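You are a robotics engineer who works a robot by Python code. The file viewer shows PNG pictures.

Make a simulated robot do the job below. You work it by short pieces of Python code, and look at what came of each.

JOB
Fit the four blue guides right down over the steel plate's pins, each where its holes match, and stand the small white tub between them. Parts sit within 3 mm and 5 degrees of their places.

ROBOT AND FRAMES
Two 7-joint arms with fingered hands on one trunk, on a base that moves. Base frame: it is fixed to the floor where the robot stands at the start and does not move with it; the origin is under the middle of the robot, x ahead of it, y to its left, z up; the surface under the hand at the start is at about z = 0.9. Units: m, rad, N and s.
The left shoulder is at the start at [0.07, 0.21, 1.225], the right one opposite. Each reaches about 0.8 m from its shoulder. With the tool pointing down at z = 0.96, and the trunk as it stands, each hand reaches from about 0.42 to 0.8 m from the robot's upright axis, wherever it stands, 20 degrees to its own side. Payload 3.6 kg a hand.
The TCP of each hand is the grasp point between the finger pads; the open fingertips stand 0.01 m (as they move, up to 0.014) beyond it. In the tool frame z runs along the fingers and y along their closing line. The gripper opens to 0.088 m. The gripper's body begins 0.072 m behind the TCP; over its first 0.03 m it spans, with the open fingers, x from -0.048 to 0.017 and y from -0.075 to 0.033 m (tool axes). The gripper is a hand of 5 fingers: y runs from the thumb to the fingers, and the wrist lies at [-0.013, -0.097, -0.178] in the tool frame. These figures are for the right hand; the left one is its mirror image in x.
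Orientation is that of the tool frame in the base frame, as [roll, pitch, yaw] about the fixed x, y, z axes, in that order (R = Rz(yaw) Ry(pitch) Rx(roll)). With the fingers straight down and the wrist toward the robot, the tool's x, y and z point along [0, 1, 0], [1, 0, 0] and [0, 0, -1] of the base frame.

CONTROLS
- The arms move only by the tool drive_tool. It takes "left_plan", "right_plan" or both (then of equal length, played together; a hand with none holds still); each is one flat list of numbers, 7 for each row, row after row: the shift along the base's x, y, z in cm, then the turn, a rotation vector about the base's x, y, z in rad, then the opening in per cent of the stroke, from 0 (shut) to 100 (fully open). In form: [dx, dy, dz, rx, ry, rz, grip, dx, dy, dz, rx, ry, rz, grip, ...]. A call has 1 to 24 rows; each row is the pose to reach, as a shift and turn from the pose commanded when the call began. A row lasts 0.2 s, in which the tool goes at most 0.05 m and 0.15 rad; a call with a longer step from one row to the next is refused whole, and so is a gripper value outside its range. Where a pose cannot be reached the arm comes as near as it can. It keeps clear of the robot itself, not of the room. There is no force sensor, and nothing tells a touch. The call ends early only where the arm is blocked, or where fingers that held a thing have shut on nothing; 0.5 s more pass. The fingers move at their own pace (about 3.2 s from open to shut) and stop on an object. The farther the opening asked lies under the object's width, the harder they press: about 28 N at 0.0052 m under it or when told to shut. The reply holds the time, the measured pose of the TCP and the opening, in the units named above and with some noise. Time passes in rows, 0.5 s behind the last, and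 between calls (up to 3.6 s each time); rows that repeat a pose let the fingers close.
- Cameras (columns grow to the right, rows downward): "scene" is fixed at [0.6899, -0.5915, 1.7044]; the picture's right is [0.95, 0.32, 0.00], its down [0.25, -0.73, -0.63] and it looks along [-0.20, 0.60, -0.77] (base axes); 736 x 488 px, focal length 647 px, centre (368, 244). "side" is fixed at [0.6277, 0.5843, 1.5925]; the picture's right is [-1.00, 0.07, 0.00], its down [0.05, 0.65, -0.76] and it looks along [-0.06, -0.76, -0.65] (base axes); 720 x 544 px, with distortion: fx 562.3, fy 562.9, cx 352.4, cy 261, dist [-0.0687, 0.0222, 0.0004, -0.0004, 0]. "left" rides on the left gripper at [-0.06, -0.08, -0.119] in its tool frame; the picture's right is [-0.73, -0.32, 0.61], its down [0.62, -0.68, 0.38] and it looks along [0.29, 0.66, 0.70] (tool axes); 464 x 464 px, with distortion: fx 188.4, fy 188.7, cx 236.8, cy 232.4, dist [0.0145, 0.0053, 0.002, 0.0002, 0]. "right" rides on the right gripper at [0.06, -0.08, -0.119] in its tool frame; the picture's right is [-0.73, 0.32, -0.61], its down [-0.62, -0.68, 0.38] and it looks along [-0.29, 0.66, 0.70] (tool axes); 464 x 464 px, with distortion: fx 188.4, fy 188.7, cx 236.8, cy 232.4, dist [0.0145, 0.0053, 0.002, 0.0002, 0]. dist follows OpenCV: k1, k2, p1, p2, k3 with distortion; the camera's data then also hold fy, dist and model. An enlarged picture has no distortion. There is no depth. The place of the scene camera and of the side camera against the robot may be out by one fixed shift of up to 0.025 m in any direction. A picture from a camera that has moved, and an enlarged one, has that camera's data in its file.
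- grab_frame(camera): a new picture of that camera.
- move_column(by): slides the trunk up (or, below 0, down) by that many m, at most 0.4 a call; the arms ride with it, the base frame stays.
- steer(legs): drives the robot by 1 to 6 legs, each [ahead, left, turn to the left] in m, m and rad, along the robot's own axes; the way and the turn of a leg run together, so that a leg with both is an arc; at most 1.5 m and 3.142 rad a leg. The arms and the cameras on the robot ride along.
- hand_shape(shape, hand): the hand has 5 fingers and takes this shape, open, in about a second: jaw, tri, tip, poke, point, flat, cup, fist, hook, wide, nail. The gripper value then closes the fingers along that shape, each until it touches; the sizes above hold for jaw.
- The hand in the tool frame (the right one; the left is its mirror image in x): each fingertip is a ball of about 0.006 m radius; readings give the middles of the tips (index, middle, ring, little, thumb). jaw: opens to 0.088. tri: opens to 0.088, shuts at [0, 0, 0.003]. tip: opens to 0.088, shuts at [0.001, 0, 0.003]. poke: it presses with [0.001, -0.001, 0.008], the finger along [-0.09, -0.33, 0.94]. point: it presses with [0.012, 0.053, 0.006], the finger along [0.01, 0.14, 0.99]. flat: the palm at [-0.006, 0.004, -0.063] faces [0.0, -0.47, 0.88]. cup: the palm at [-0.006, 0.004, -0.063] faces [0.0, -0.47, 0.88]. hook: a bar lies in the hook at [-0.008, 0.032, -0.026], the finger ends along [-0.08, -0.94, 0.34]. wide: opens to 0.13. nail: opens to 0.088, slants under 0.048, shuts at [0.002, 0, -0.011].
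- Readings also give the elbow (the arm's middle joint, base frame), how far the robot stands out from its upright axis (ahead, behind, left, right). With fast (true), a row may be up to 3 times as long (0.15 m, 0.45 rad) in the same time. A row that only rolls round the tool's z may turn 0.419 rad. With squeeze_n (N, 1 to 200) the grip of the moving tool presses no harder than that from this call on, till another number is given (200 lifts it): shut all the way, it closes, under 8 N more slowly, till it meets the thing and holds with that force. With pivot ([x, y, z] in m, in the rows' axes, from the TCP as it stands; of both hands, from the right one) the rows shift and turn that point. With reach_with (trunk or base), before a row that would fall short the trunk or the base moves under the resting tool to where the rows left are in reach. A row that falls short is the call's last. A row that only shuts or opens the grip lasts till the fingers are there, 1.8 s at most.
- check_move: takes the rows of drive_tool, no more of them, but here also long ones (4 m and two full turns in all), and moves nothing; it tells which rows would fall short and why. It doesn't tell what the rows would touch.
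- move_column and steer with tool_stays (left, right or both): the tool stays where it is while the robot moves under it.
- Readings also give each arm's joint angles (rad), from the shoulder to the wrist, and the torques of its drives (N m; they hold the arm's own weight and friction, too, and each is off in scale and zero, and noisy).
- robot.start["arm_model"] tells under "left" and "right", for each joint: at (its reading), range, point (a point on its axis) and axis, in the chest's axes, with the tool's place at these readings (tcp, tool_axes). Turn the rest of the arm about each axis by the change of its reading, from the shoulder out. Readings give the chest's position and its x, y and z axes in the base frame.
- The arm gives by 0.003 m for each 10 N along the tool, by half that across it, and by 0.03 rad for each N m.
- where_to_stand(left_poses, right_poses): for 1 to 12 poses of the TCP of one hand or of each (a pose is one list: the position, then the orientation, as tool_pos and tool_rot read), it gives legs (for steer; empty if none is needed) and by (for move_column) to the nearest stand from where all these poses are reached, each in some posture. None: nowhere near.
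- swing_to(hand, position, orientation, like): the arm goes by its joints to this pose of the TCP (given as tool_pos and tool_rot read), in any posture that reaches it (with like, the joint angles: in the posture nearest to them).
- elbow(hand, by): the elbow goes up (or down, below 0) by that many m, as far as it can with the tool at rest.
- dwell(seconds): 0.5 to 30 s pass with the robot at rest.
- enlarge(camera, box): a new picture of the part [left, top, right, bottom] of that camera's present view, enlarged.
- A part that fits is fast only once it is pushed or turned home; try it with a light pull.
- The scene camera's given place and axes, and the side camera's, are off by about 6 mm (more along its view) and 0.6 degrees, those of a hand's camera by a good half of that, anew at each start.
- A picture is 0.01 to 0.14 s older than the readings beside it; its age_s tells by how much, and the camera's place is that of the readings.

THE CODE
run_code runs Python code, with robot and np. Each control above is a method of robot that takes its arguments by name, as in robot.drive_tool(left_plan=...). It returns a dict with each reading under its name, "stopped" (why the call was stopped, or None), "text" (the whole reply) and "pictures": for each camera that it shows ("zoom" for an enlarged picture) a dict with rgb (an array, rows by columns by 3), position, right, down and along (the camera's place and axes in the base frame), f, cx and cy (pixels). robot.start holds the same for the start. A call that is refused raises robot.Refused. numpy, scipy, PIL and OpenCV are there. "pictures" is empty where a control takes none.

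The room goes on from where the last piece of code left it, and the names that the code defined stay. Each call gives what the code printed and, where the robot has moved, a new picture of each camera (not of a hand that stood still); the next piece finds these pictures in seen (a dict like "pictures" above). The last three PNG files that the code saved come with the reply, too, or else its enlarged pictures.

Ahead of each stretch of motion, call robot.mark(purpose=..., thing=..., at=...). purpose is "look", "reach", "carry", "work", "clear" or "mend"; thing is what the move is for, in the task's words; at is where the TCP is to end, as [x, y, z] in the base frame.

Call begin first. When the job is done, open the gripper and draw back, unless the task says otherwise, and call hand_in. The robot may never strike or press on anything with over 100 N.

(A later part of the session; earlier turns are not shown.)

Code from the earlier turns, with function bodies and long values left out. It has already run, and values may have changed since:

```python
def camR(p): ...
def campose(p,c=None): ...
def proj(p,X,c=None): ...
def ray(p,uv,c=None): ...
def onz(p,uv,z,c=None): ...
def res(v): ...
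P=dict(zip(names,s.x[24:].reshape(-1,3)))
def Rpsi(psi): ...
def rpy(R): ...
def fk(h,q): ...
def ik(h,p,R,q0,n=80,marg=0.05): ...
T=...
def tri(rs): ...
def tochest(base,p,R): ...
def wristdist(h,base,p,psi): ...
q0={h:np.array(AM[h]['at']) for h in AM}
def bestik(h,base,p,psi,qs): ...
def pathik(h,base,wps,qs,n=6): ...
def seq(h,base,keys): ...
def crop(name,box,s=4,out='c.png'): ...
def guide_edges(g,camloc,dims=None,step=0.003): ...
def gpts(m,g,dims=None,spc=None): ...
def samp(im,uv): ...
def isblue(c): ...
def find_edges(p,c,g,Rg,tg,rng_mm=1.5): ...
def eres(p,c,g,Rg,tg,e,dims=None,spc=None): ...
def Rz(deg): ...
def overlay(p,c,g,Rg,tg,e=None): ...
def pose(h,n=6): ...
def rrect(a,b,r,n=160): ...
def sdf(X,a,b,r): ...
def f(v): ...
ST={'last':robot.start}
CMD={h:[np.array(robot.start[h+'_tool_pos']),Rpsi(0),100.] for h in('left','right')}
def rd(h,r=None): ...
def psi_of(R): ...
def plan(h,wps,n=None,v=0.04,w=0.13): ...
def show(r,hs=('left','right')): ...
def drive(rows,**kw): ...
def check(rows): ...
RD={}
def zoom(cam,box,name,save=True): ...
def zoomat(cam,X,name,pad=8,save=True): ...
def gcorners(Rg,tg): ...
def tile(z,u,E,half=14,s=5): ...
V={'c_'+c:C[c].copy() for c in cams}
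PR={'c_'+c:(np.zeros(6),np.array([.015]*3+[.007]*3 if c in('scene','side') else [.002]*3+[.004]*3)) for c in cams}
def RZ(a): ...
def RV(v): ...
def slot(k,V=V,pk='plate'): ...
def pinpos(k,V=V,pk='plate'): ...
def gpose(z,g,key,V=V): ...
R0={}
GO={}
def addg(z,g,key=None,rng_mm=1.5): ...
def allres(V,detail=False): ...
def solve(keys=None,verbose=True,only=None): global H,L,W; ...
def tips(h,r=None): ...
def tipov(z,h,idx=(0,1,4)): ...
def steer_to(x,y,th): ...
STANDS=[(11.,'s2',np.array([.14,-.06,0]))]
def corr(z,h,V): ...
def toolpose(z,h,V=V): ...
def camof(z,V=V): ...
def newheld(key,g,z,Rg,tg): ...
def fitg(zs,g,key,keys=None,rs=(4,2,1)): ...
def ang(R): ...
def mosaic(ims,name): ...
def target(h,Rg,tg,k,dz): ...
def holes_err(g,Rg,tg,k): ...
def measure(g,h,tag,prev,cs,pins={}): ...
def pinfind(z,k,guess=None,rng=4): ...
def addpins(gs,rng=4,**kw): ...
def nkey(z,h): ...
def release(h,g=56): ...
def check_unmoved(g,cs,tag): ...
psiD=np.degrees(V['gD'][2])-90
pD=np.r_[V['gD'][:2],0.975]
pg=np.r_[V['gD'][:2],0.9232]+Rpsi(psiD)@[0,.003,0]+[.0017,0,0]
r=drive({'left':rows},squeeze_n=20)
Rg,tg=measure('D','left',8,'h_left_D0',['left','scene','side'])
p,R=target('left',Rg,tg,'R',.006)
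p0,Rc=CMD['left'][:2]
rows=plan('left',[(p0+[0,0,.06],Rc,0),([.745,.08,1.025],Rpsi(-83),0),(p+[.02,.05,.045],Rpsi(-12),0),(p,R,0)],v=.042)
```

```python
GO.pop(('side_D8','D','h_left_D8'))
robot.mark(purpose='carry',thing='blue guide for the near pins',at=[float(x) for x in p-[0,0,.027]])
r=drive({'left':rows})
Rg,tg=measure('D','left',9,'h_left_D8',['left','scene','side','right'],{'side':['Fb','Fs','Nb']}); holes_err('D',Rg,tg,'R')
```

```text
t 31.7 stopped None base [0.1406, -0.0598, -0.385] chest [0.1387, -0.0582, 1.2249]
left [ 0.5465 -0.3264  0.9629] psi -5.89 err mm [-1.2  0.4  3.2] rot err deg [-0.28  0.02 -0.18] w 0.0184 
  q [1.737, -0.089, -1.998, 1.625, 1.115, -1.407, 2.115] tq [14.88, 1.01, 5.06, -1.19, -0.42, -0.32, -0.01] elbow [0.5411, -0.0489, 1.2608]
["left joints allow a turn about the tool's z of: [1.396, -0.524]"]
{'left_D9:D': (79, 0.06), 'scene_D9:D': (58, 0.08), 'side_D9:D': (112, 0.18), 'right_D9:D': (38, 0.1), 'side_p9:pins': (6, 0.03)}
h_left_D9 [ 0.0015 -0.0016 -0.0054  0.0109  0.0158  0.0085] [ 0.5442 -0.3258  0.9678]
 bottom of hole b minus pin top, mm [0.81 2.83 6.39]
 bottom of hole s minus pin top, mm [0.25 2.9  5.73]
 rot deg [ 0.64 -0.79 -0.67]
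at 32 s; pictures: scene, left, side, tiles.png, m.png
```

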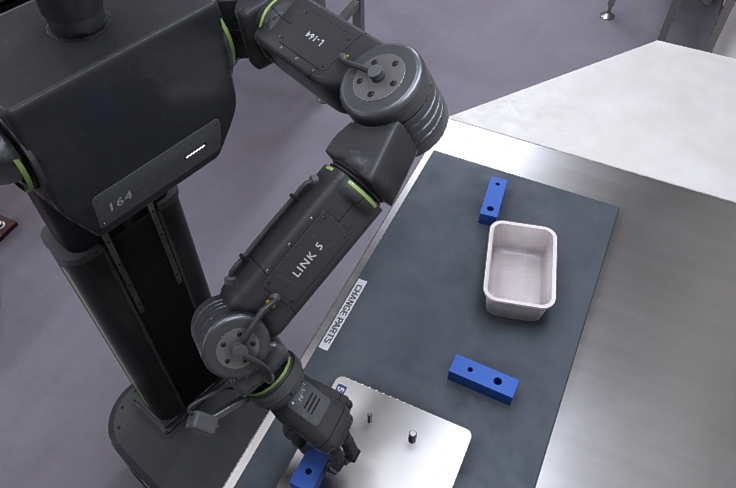

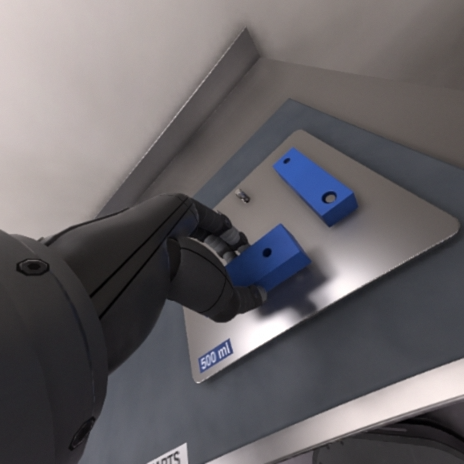

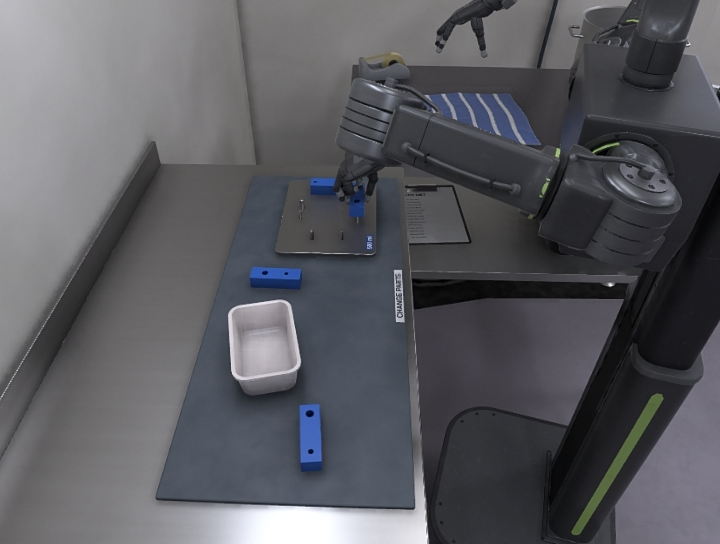

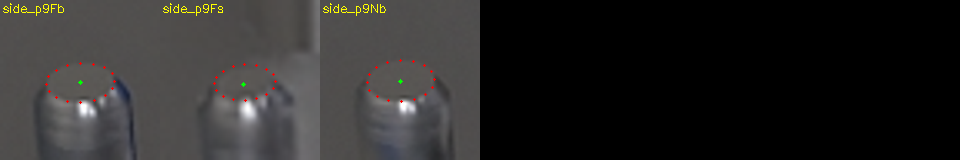

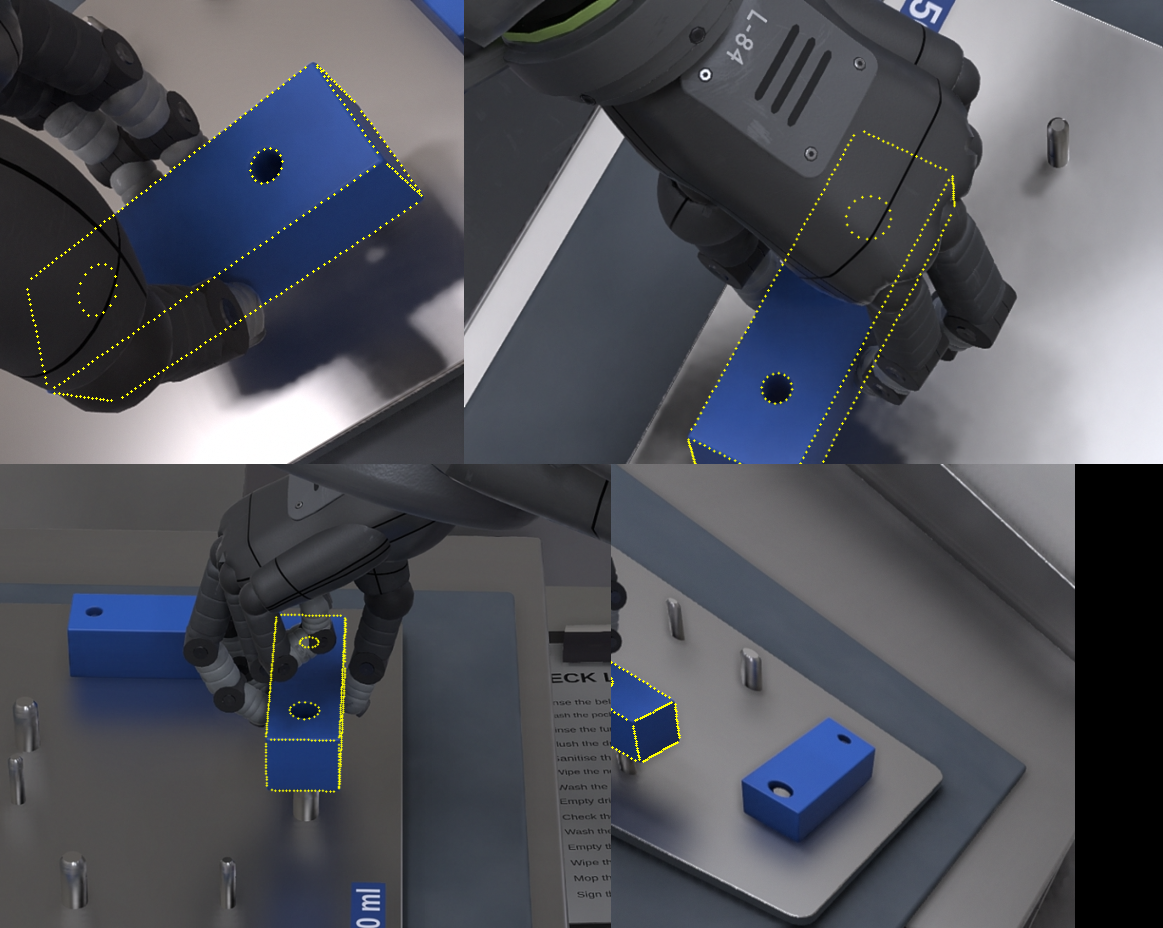

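```python
Rb_,tb_=gpose('left_B6','B','h_left_B6'); R0['wB']=Rb_; V['wB']=np.r_[tb_,0,0,0]
def landmark(g,cs,tag):
    X=gcorners(*gpose(None,g,'w'+g)); zs=['%s_w%s%s'%(c,g,tag) for c in cs]
    for z in zs: zoomat(z.split('_')[0],X,z,save=False)
    nk=[nkey(z,z.split('_')[0]) for z in zs if z.split('_')[0] in('left','right')]
    fitg(zs,g,'w'+g,keys=['w'+g]+nk+[k for k in V if k[0]=='h' and k.endswith(str(tag))],rs=(2.5,1))
landmark('B',['left','right','side'],9)
solve(only='9'); Rg,tg=gpose('left_D9','D','h_left_D9'); holes_err('D',Rg,tg,'R'); holes_err('B',*gpose(None,'B','wB'),'S')
p,R=target('left',Rg,tg,'R',.001)
r=drive({'left':plan('left',[(p,R,0)],n=2)})
Rg,tg=measure('D','left',10,'h_left_D9',['left','scene','side'],{'side':['Fb','Fs','Nb']}); landmark('B',['left'],10)
Rg,tg=gpose('left_D10','D','h_left_D10'); holes_err('D',Rg,tg,'R')
```

```text
{'left_D9:D': (79, 0.07), 'scene_D9:D': (58, 0.06), 'side_D9:D': (112, 0.17), 'right_D9:D': (38, 0.09), 'left_wB9:B': (125, 0.08), 'right_wB9:B': (128, 0.06), 'side_wB9:B': (70, 0.1), 'side_p9:pins': (6, 0.03)}
 bottom of hole b minus pin top, mm [0.79 2.9  6.36]
 bottom of hole s minus pin top, mm [0.25 2.97 5.59]
 rot deg [ 0.7  -0.92 -0.65]
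 bottom of hole b minus pin top, mm [  0.32   0.33 -20.93]
 bottom of hole s minus pin top, mm [  0.32   0.24 -20.82]
 rot deg [ 0.06  0.09 -0.07]
t 32.5 stopped None base [0.1406, -0.0598, -0.385] chest [0.1386, -0.0584, 1.2249]
left [ 0.5452 -0.3296  0.9575] psi -5.13 err mm [-1.8 -0.2  2.7] rot err deg [-0.   -0.2  -0.07] w 0.0184 
  q [1.723, -0.103, -2.009, 1.616, 1.093, -1.41, 2.147] tq [14.08, 0.01, 4.86, -1.06, -0.47, -0.28, -0.01] elbow [0.5393, -0.0514, 1.2574]
["left joints allow a turn about the tool's z of: [1.396, -0.524]"]
{'left_D10:D': (78, 0.06), 'scene_D10:D': (48, 0.09), 'side_D10:D': (94, 0.14), 'side_p10:pins': (6, 0.03)}
h_left_D10 [ 0.0018 -0.0018 -0.0034  0.0014 -0.     -0.0044] [ 0.5436 -0.3283  0.9621]
 bottom of hole b minus pin top, mm [0.21 0.45 0.44]
 bottom of hole s minus pin top, mm [0.53 0.42 0.1 ]
 rot deg [-0.08 -0.4   0.38]
at 32 s; pictures: scene, left, side, tiles.png, m.png
```

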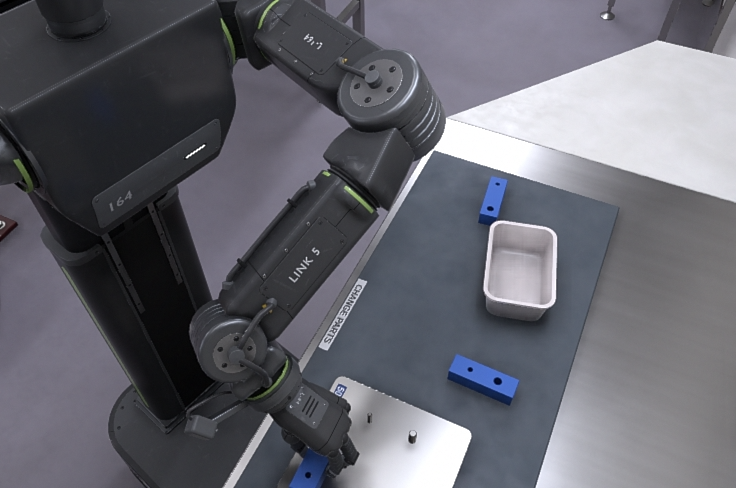

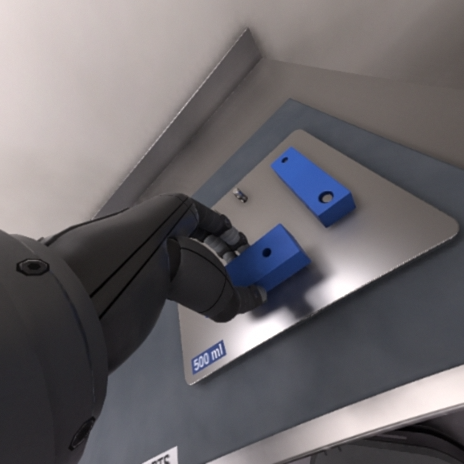

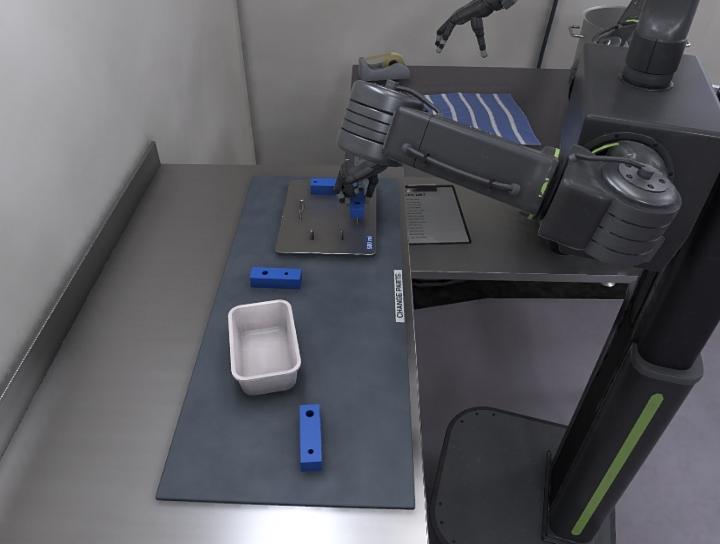

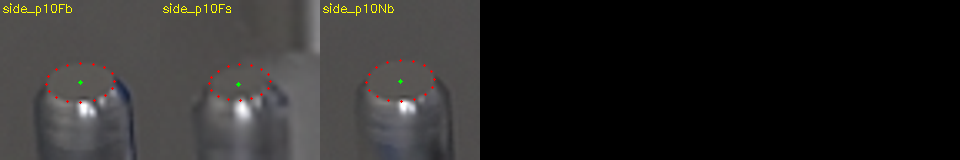

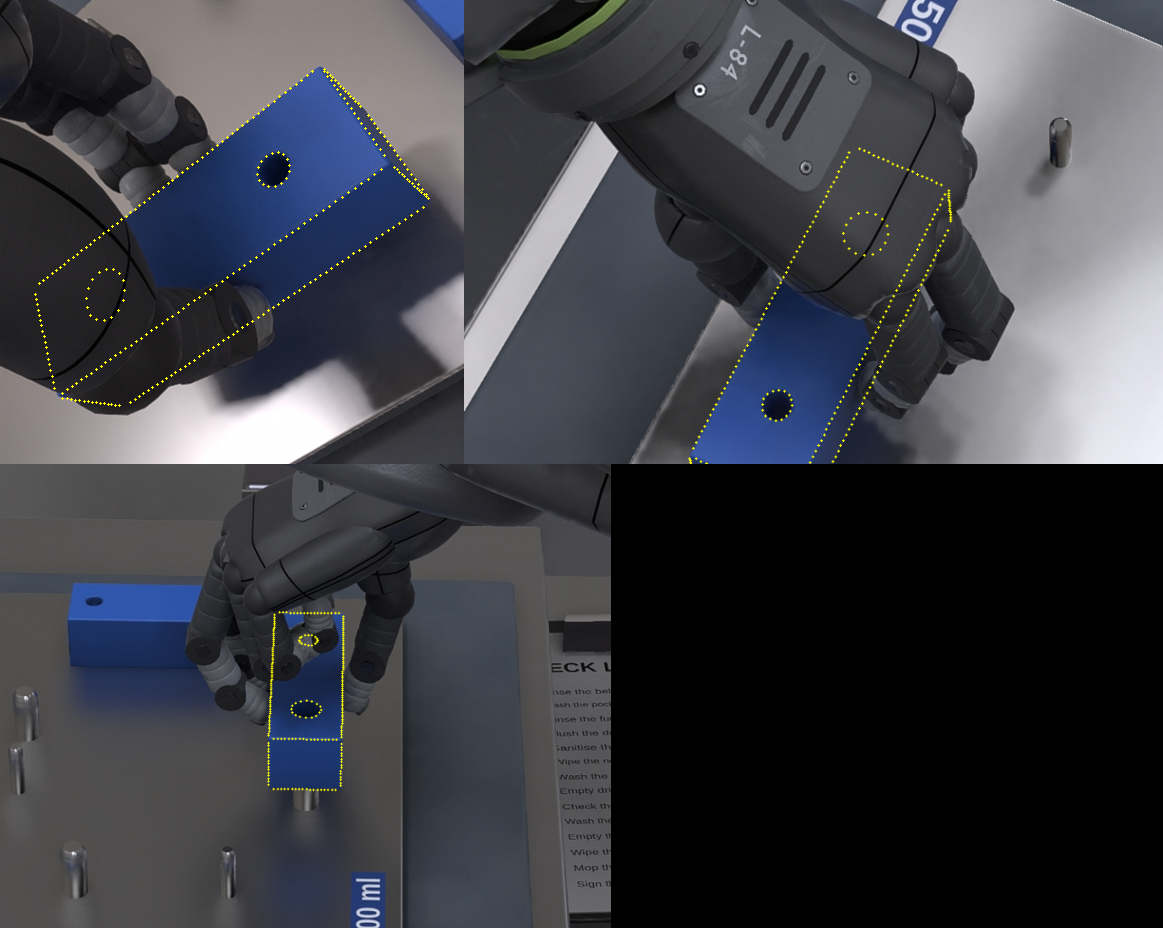

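```python
def insert(h,Rg,tg,k,thing):
    p1,R=target(h,Rg,tg,k,-.002); p2,_=target(h,Rg,tg,k,-.0237)
    robot.mark(purpose='work',thing=thing,at=[float(x) for x in p2])
    return drive({h:plan(h,[(p1,R,0),(p2,R,0)],n=8)})
r=insert('left',Rg,tg,'R','blue guide for the near pins')
Rg,tg=measure('D','left',11,'h_left_D10',['left','scene','side','right'],{'side':['Fb','Fs','Nb']}); holes_err('D',Rg,tg,'R')
```

```text
t 34.3 stopped None base [0.1406, -0.0598, -0.385] chest [0.1381, -0.0585, 1.2245]
left [ 0.546  -0.3287  0.9351] psi -5.18 err mm [-0.7  1.1  4.3] rot err deg [-0.17 -0.15  0.25] w 0.0185 
  q [1.655, -0.099, -2.018, 1.592, 1.026, -1.401, 2.155] tq [10.59, -0.91, 2.89, -0.73, 0.17, 0.18, -0.11] elbow [0.5409, -0.0515, 1.2374]
["left joints allow a turn about the tool's z of: [1.571, -0.524]"]
{'left_D11:D': (64, 0.08), 'scene_D11:D': (39, 0.07), 'side_D11:D': (95, 0.16), 'right_D11:D': (54, 0.12), 'side_p11:pins': (6, 0.04)}
h_left_D11 [ 0.0003 -0.0015 -0.0056  0.0014  0.0034  0.0099] [ 0.5438 -0.328   0.941 ]
 bottom of hole b minus pin top, mm [  0.62   0.49 -20.85]
 bottom of hole s minus pin top, mm [  0.47   0.51 -20.85]
 rot deg [ 0.08 -0.01 -0.17]
at 34 s; pictures: scene, left, side, tiles.png, m.png
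```

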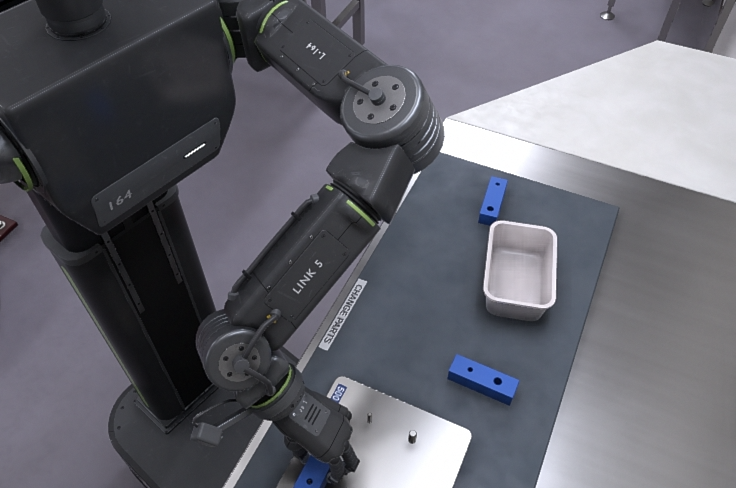

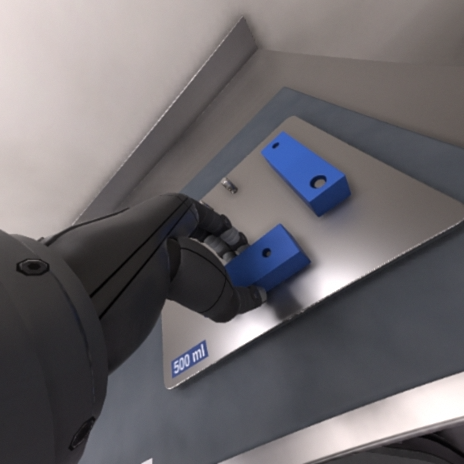

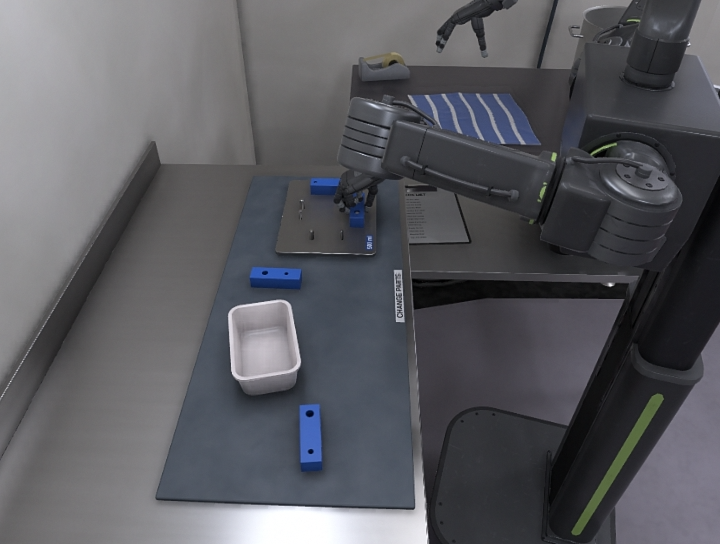

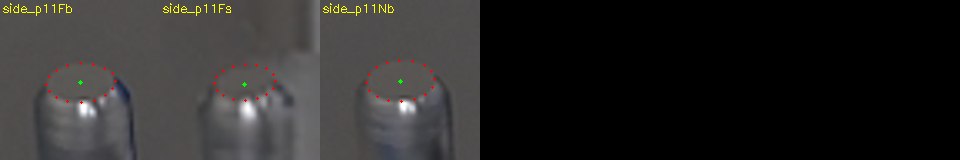

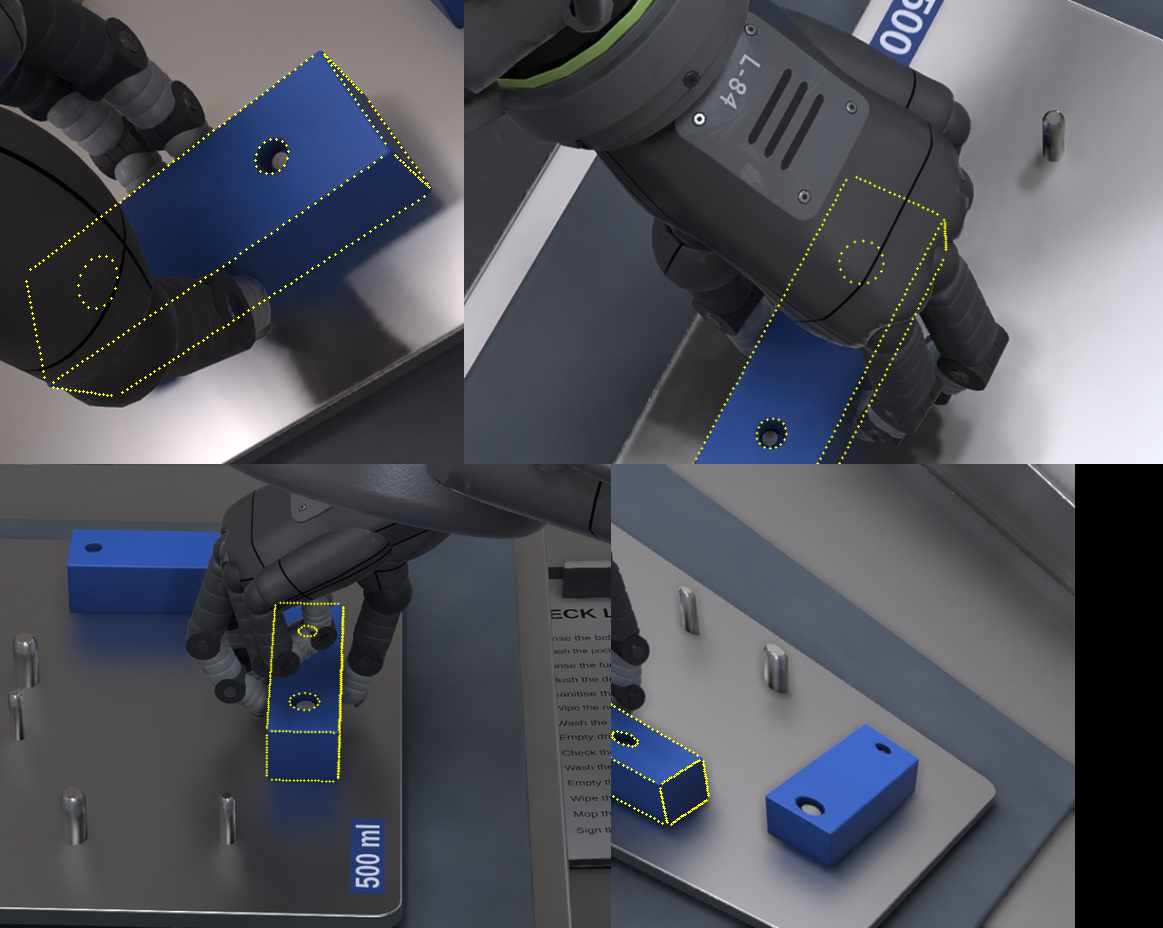

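```python
R0['wD']=Rg.copy(); V['wD']=np.r_[tg,0,0,0]
p0,Rc=CMD['left'][:2]; park=np.array([.625,.24,1.11])
robot.mark(purpose='clear',thing='blue guide for the near pins',at=[float(x) for x in park])
release('left')
rows=plan('left',[(p0+[0,0,.035],Rc,58),(p0+[.01,.08,.085],Rpsi(-10),70),(park,Rpsi(-22),100)],v=.045)
r=drive({'left':rows})
T.update(A=('right',[.702,-.147,.925],82.6),F=('right',[.657,-.341,.933],-6.2),C=('right',[.651,.175,.925],0),N=('right',[.609,-.25,.933],84),T=('right',[.706,.027,.95],7),Tp=('right',[.6,-.334,.96],-6))
q0['right']=np.array([1.2,0.6,-1.37,1.37,1.78,-1.08,-0.95])
for base in [(0.17,0.04,-0.05,1.225),(0.165,0.04,0.03,1.225),(0.17,0.07,0.,1.225)]:
    rel=abs(base[2]+.127); print(base,'gap',.468-(base[0]*.992-base[1]*.127)-(.16*(np.cos(rel)+np.sin(rel))+.1)); seq('right',base,['A','F','C','N','T','Tp'])
```

```text
t 36.1 stopped None base [0.1406, -0.0598, -0.385] chest [0.1383, -0.0587, 1.2249]
left [ 0.5453 -0.329   0.9323] psi -5.13 err mm [-1.4  0.8  1.5] rot err deg [-0.16 -0.03  0.31] w 0.0496 
  q [1.649, -0.101, -2.023, 1.592, 1.023, -1.4, 2.159] tq [14.36, -0.26, 4.81, -1.3, -0.39, -0.33, -0.03] elbow [0.5411, -0.0517, 1.2367]
["left joints allow a turn about the tool's z of: [1.571, -0.524]"]
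t 38.7 stopped None base [0.1406, -0.0599, -0.385] chest [0.1377, -0.0579, 1.2242]
left [ 0.5867 -0.0297  1.0798] psi -17.64 err mm [ -38.3 -269.7  -30.2] rot err deg [-0.06  0.18  4.36] w 0.0814 
  q [2.402, 1.014, -2.327, 2.512, 1.126, -1.19, 1.616] tq [9.47, -5.02, 4.22, -1.43, -0.38, -0.14, -0.01] elbow [0.5003, 0.291, 1.347]
['left hand out of reach, approached as far as the arm can: row 10 (row 10: joint 4 at its end (1 is at the shoulder); short by 0.045 m and 0.017 rad)', "left joints allow a turn about the tool's z of: [2.793, -1.745]"]
(0.17, 0.04, -0.05, 1.225) gap 0.0326062562975018
  A [ 1.15  0.77 -1.31  1.41  1.83 -1.1  -1.03] err 0.0003 elbow [ 0.44 -0.38  1.13]
  F [ 1.02  1.33 -1.32  1.93  0.85 -0.88  0.9 ] err 0.0001 elbow [ 0.3  -0.47  1.18]
  C [ 1.53 -0.16 -1.93  1.47  0.89 -1.31  1.8 ] err 0.0 elbow [ 0.53 -0.11  1.2 ]
  N [ 1.18  1.2  -1.44  1.72  2.01 -1.06 -1.21] err 0.0003 elbow [ 0.34 -0.45  1.18]
  T [ 1.47  0.36 -1.76  1.74  0.79 -1.2   1.42] err 0.0003 elbow [ 0.52 -0.27  1.19]
  Tp [ 1.25  1.52 -1.56  2.18  0.84 -0.9   0.98] err 0.0003 elbow [ 0.25 -0.48  1.21]
(0.165, 0.04, 0.03, 1.225) gap 0.026350942874505234
  A [ 1.12  0.89 -1.28  1.47  1.84 -1.08 -1.02] err 0.0003 elbow [ 0.44 -0.38  1.14]
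  F [ 0.95  1.45 -1.29  1.97  0.85 -0.83  0.94] err 0.0001 elbow [ 0.3  -0.47  1.2 ]
  C [ 1.55 -0.07 -1.95  1.54  0.9  -1.31  1.86] err 0.0 elbow [ 0.54 -0.11  1.21]
  N [ 1.18  1.31 -1.47  1.76  2.05 -1.02 -1.23] err 0.0003 elbow [ 0.35 -0.45  1.19]
  T [ 1.47  0.46 -1.77  1.8   0.78 -1.22  1.45] err 0.0003 elbow [ 0.53 -0.27  1.19]
  Tp [ 1.23  1.64 -1.56  2.2   0.83 -0.86  1.  ] err 0.0003 elbow [ 0.26 -0.48  1.22]
(0.17, 0.07, 0.0, 1.225) gap 0.029273166146961405
  A [ 1.12  0.9  -1.28  1.44  1.87 -1.11 -1.09] err 0.0003 elbow [ 0.43 -0.36  1.14]
  F [ 0.96  1.46 -1.29  1.9   0.92 -0.78  0.82] err 0.0001 elbow [ 0.29 -0.44  1.2 ]
  C [ 1.56 -0.01 -1.96  1.63  0.87 -1.31  1.87] err 0.0 elbow [ 0.54 -0.11  1.21]
  N [ 1.18  1.31 -1.46  1.69  2.08 -1.07 -1.32] err 0.0 elbow [ 0.34 -0.43  1.19]
  T [ 1.45  0.52 -1.74  1.84  0.76 -1.21  1.4 ] err 0.0002 elbow [ 0.51 -0.27  1.19]
  Tp [ 1.22  1.65 -1.55  2.14  0.91 -0.8   0.89] err 0.0002 elbow [ 0.24 -0.45  1.22]
at 39 s; pictures: scene, left, side
```

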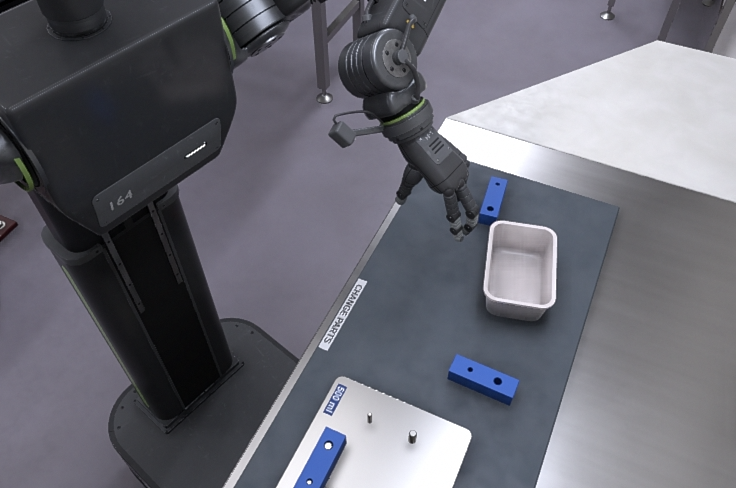

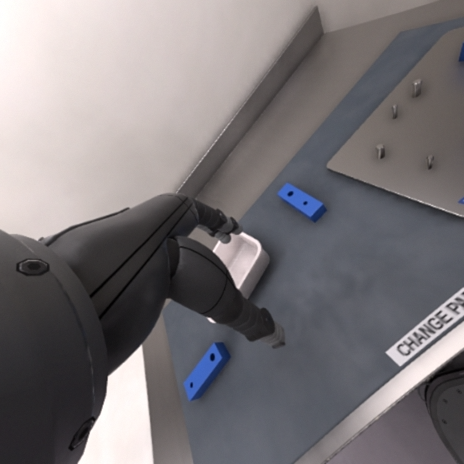

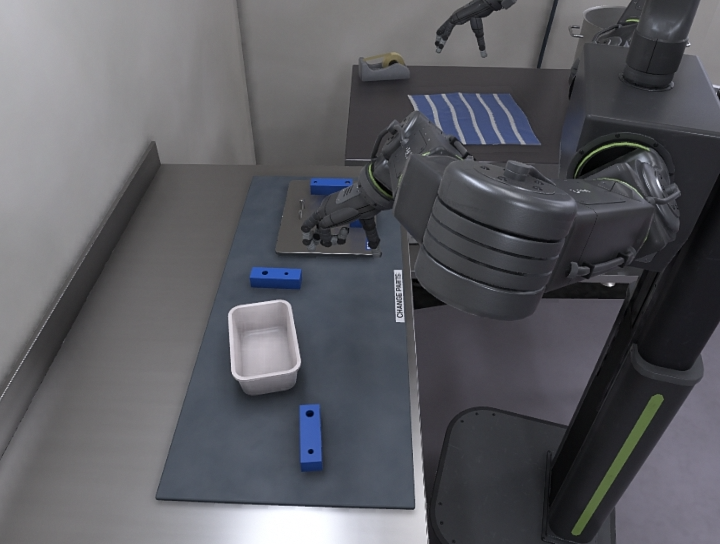

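```python
def ok(rows):
    t=robot.check_move(**{h+'_plan':[float(x) for x in a.ravel()] for h,a in rows.items()})['text']; print(t.split('\n')[0] if t.startswith('every') else t); return t.startswith('every row is in reach')
park=np.array([.71,.25,1.09])
rows=plan('left',[([.68,.07,1.08],Rpsi(-22),100),(park,Rpsi(-22),100)],v=.045)
if ok({'left':rows}):
    robot.mark(purpose='clear',thing='blue guide for the near pins',at=[float(x) for x in park])
    r=drive({'left':rows})
    if not r['stopped']:
        robot.mark(purpose='reach',thing='blue guide next to the plate',at=[float(V['gA'][0]),float(V['gA'][1]),0.925])
        r=steer_to(0.167,0.05,-0.05)
        STANDS.append((r['time']-.05,'s3',np.array([.167,.05,0]))); V['s3']=np.zeros(3); PR['s3']=(np.zeros(3),np.array([.002,.002,.003]))
```

```text
every row is in reach
t 41.3 stopped None base [0.1406, -0.0598, -0.385] chest [0.1391, -0.0577, 1.2256]
left [ 0.6713 -0.0173  1.0582] psi -17.75 err mm [ -38.7 -267.3  -31.8] rot err deg [-0.2   0.29  4.25] w 0.0814 
  q [2.112, 1.114, -2.147, 2.241, 1.068, -1.136, 1.328] tq [10.1, -3.87, 5.41, -0.84, -0.44, -0.03, -0.03] elbow [0.5124, 0.3042, 1.2939]
["left joints allow a turn about the tool's z of: [2.269, -1.396]"]
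t 43.6 stopped None base [0.1648, 0.0554, -0.037] chest [0.1663, 0.0541, 1.2262]
left [0.6545 0.27   1.0597] psi 1.73 err mm [0. 0. 0.] rot err deg [0. 0. 0.] w 0.0814 
  q [2.112, 1.114, -2.145, 2.241, 1.068, -1.136, 1.328] tq [10.35, -4.33, 5.12, -1.09, -0.37, 0.12, -0.03] elbow [0.3981, 0.5189, 1.293]
right [ 0.4945 -0.4273  1.14  ] psi -2.34 err mm [0. 0. 0.] rot err deg [0. 0. 0.] w 0.088 
  q [0.876, 2.182, -0.867, 2.14, 1.885, -0.812, 0.099] tq [0.19, 4.24, 5.71, -1.83, -0.04, 0.58, 0.02] elbow [0.1028, -0.4161, 1.3421]
at 44 s; pictures: scene, right, left, side
```

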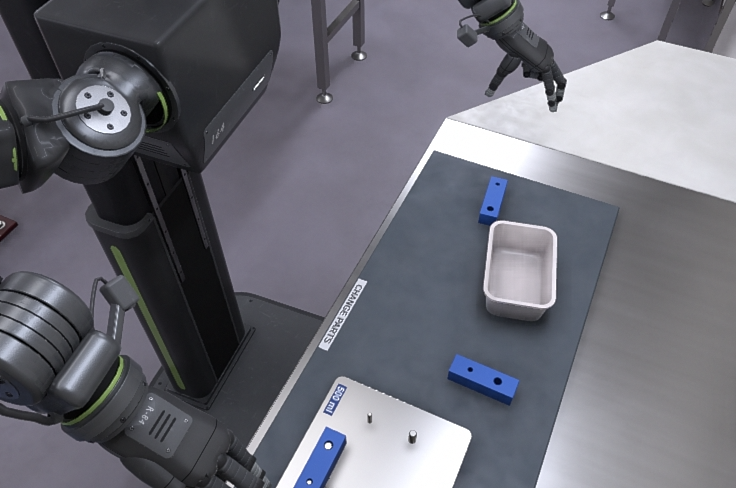

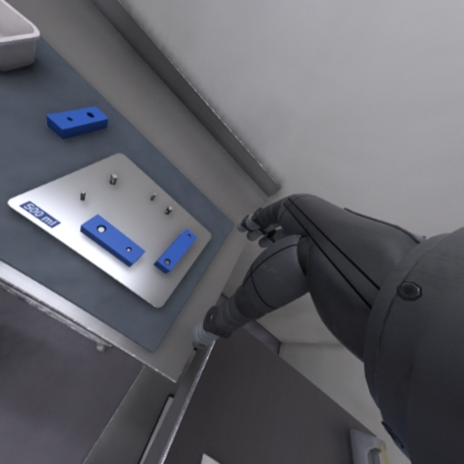

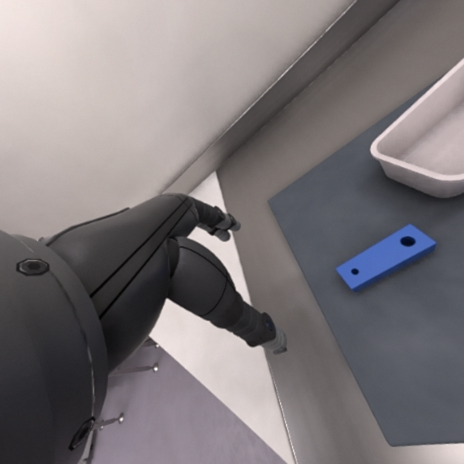

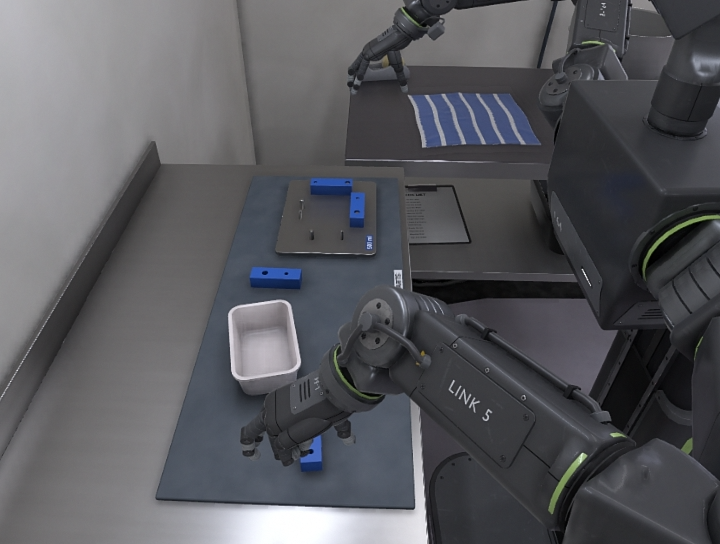

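```python
_drive=drive
def drive(rows,**kw):
    r=_drive(rows,**kw); r['bad']=bool(r['stopped']) or 'out of reach' in r['text']
    for h in rows:
        if 'out of reach' in r['text'] or np.linalg.norm(rd(h,r)[0]-CMD[h][0])>.015: CMD[h]=[*rd(h,r),CMD[h][2]]; r['bad']=True; print('RESYNC',h)
    return r
check_unmoved('C',['scene','left'],'12'); check_unmoved('A',['scene','side','right'],'12')
landmark('B',['right','side'],12); landmark('D',['right','side','scene'],12)
zoomat('right',[P[k] for k in('Nb','Ns','Fb','Fs')],'right_p12',save=False); addpins({'right_p12':dict.fromkeys(['Nb','Ns','Fb','Fs'])})
solve(only='12'); print(V['s3'],V['c_right'],V['plate'],V['gA'],V['ztop'])
holes_err('B',*gpose(None,'B','wB'),'S');holes_err('D',*gpose(None,'D','wD'),'R')
psiA=np.degrees(V['gA'][2])+90; pA=np.r_[V['gA'][:2],0.975]+Rpsi(psiA)@[0,.003,0]
rr=plan('right',[(pA+[-.015,-.025,.05],Rpsi(psiA-7),60),(pA,Rpsi(psiA),56)])
rl=plan('left',[([.59,.50,1.09],Rpsi(5),100)],n=len(rr))
print(len(rr)); ok({'right':rr,'left':rl}); ok({'right':np.vstack([rr,rr[-1]-[0,0,5,0,0,0,0]])})
```

```text
{'scene_C12:C': (157, 0.11), 'left_C12:C': (151, 0.07)}
gC12 [ 0.6485  0.1755 -1.5672] change [-0.0001 -0.      0.0011] [array([ 0.0001,  0.0009,  0.0004, -0.0001, -0.0006,  0.0015])]
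{'scene_C12:C': (157, 0.11), 'left_C12:C': (151, 0.07), 'scene_A12:A': (160, 0.03), 'side_A12:A': (166, 0.1), 'right_A12:A': (160, 0.1)}
gA12 [ 0.7028 -0.147  -0.1315] change [-0.      0.     -0.0002] [array([-0.0004,  0.0002, -0.0004, -0.0008,  0.0012,  0.001 ])]
{'scene_C12:C': (157, 0.12), 'left_C12:C': (151, 0.06), 'scene_A12:A': (160, 0.04), 'side_A12:A': (166, 0.11), 'right_A12:A': (160, 0.08), 'right_wB12:B': (152, 0.08), 'side_wB12:B': (128, 0.18), 'right_wD12:D': (133, 0.05), 'side_wD12:D': (142, 0.1), 'scene_wD12:D': (115, 0.1), 'right_p12:pins': (8, 0.03)}
[-0.0001  0.0005  0.0008] [ 0.0011 -0.0005 -0.0003  0.0008  0.0041 -0.0043] [ 0.6002 -0.3351  0.9383 -0.1086] [ 0.7031 -0.1472 -0.1313] [0.9299]
 bottom of hole b minus pin top, mm [  0.43   0.31 -20.95]
 bottom of hole s minus pin top, mm [  0.43   0.27 -20.84]
 rot deg [-0.01  0.09 -0.03]
 bottom of hole b minus pin top, mm [  0.6    0.32 -20.77]
 bottom of hole s minus pin top, mm [  0.57   0.32 -20.61]
 rot deg [ 0.12  0.19 -0.03]
14
every row is in reach
every row is in reach
at 65 s; pictures: scene, side, m.png, tiles.png
```

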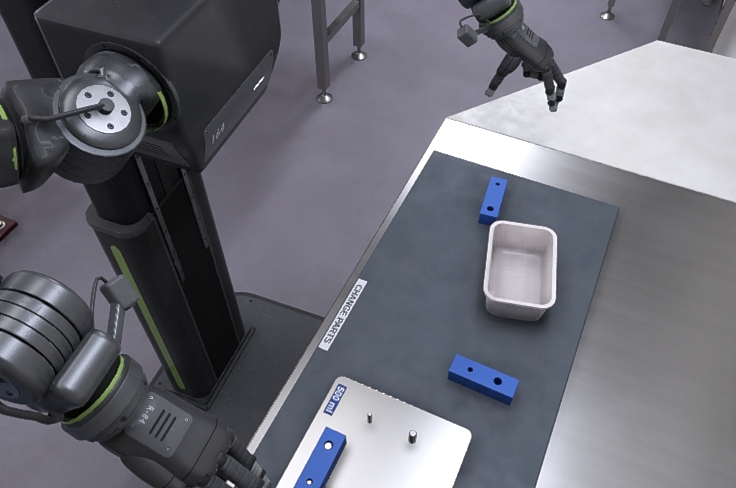

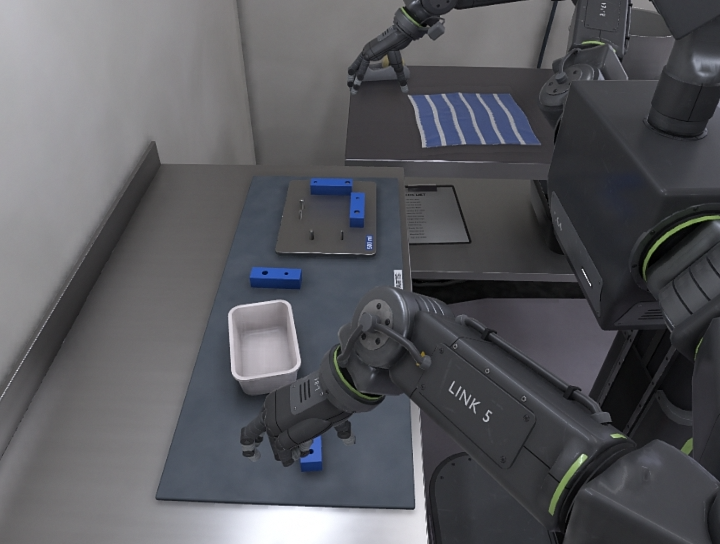

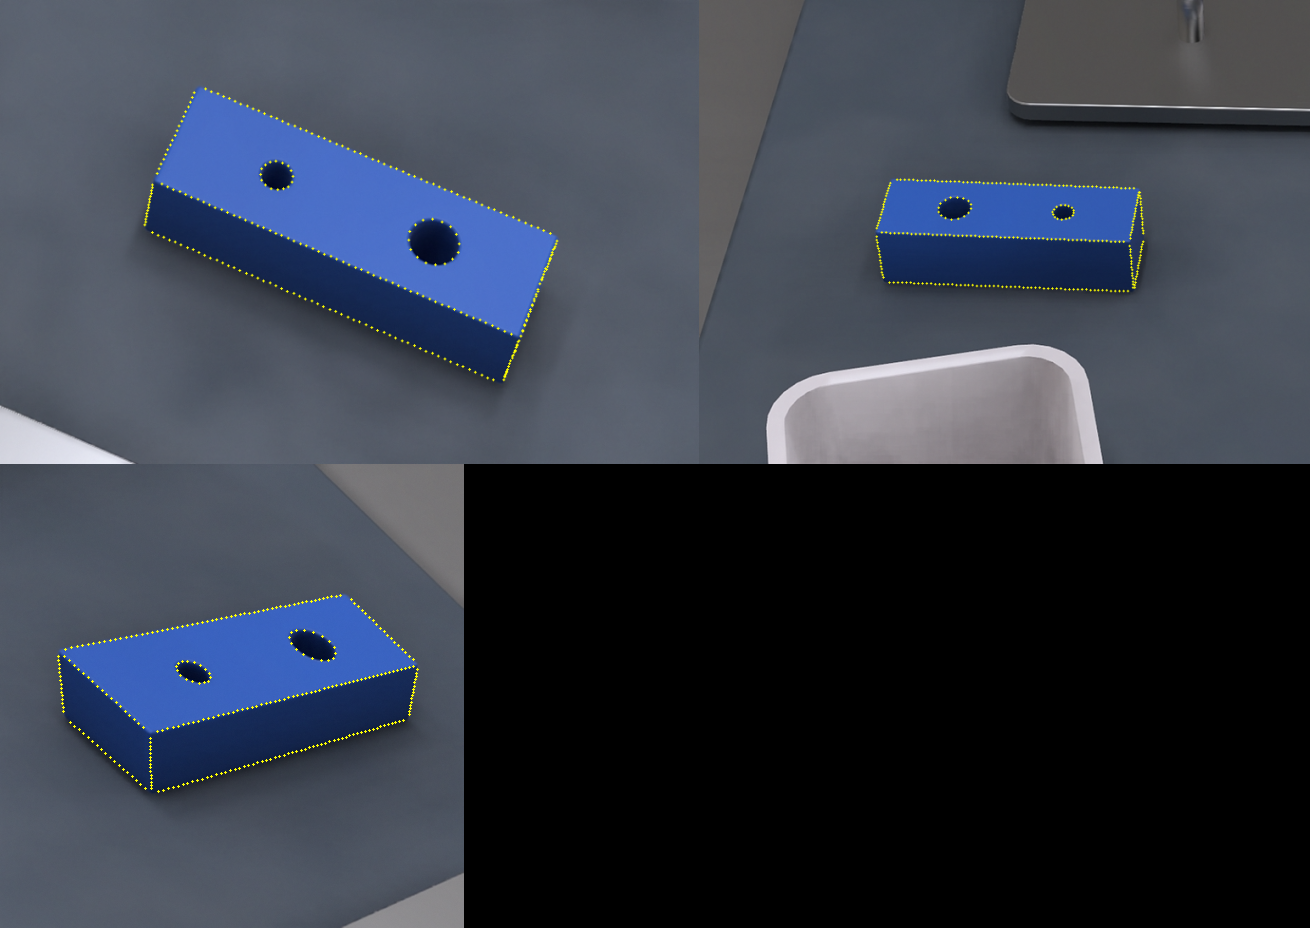

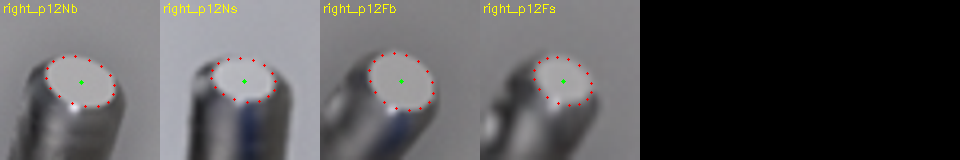

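```python
r=robot.hand_shape(shape='tri',hand='right'); ST['last']=r; show(r)
r=drive({'right':rr,'left':rl})
check_unmoved('A',['scene','side','right'],'13'); Rt,pt=toolpose('right_A13','right'); print(pt,Rt.T@(gpose(None,'A','gA13')[1]-pt),r['right_fingertips'])
```

```text
t 67.8 stopped None base [0.1648, 0.0554, -0.037] chest [0.1655, 0.0531, 1.2266]
left [0.6533 0.2684 1.0602] psi 1.67 err mm [-1.2 -1.6  0.5] rot err deg [-0.06 -0.   -0.06] w 0.0814 
  q [2.112, 1.114, -2.145, 2.241, 1.068, -1.136, 1.328] tq [10.24, -4.29, 5.28, -1.36, -0.4, 0.02, -0.04] elbow [0.3981, 0.5189, 1.293]
right [ 0.494  -0.4284  1.1407] psi -2.34 err mm [-0.5 -1.1  0.7] rot err deg [0. 0. 0.] w 0.0862 
  q [0.876, 2.182, -0.867, 2.14, 1.885, -0.812, 0.099] tq [0.66, 4.6, 5.84, -1.77, 0.02, 0.56, -0.02] elbow [0.1028, -0.4161, 1.3421]
t 72.4 stopped None base [0.1648, 0.0554, -0.037] chest [0.1666, 0.0546, 1.2249]
right [ 0.7034 -0.145   0.9754] psi 82.52 err mm [-0.1 -0.7  0.4] rot err deg [ 0.03 -0.06  0.04] w 0.0494 
  q [1.175, 0.801, -1.182, 1.44, 1.813, -1.234, -0.983] tq [11.29, 1.56, 6.19, 1.4, 0.54, 0.4, -0.06] elbow [0.4323, -0.3684, 1.1449]
left [0.5885 0.4985 1.0892] psi 4.83 err mm [-1.5 -1.5 -0.8] rot err deg [ 0.09  0.33 -0.18] w 0.0814 
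  q [2.162, 1.841, -1.899, 2.108, 1.306, -1.267, 0.421] tq [3.9, -6.69, 5.53, 0.34, -0.19, 0.36, 0.01] elbow [0.2146, 0.5656, 1.1873]
["left joints allow a turn about the tool's z of: [1.047, -0.349]", "right joints allow a turn about the tool's z of: [3.142, -0.524]"]
{'scene_A13:A': (23, 0.18), 'side_A13:A': (152, 0.1), 'right_A13:A': (128, 0.09)}
gA13 [ 0.703  -0.1472 -0.1316] change [-0.0001  0.     -0.0003] [array([ 0.0003,  0.0008, -0.0002,  0.0009, -0.0006,  0.0003])]
[ 0.7038 -0.1433  0.9752] [ 0.0003 -0.0041  0.0453] [[0.0073, 0.0307, 0.0043], [-0.007, 0.0302, 0.0039], [-0.0212, -0.0061, -0.0462], [-0.0298, -0.0073, -0.0522], [0.0003, -0.0301, 0.0018]]
at 76 s; pictures: scene, right, left, side, m.png
```

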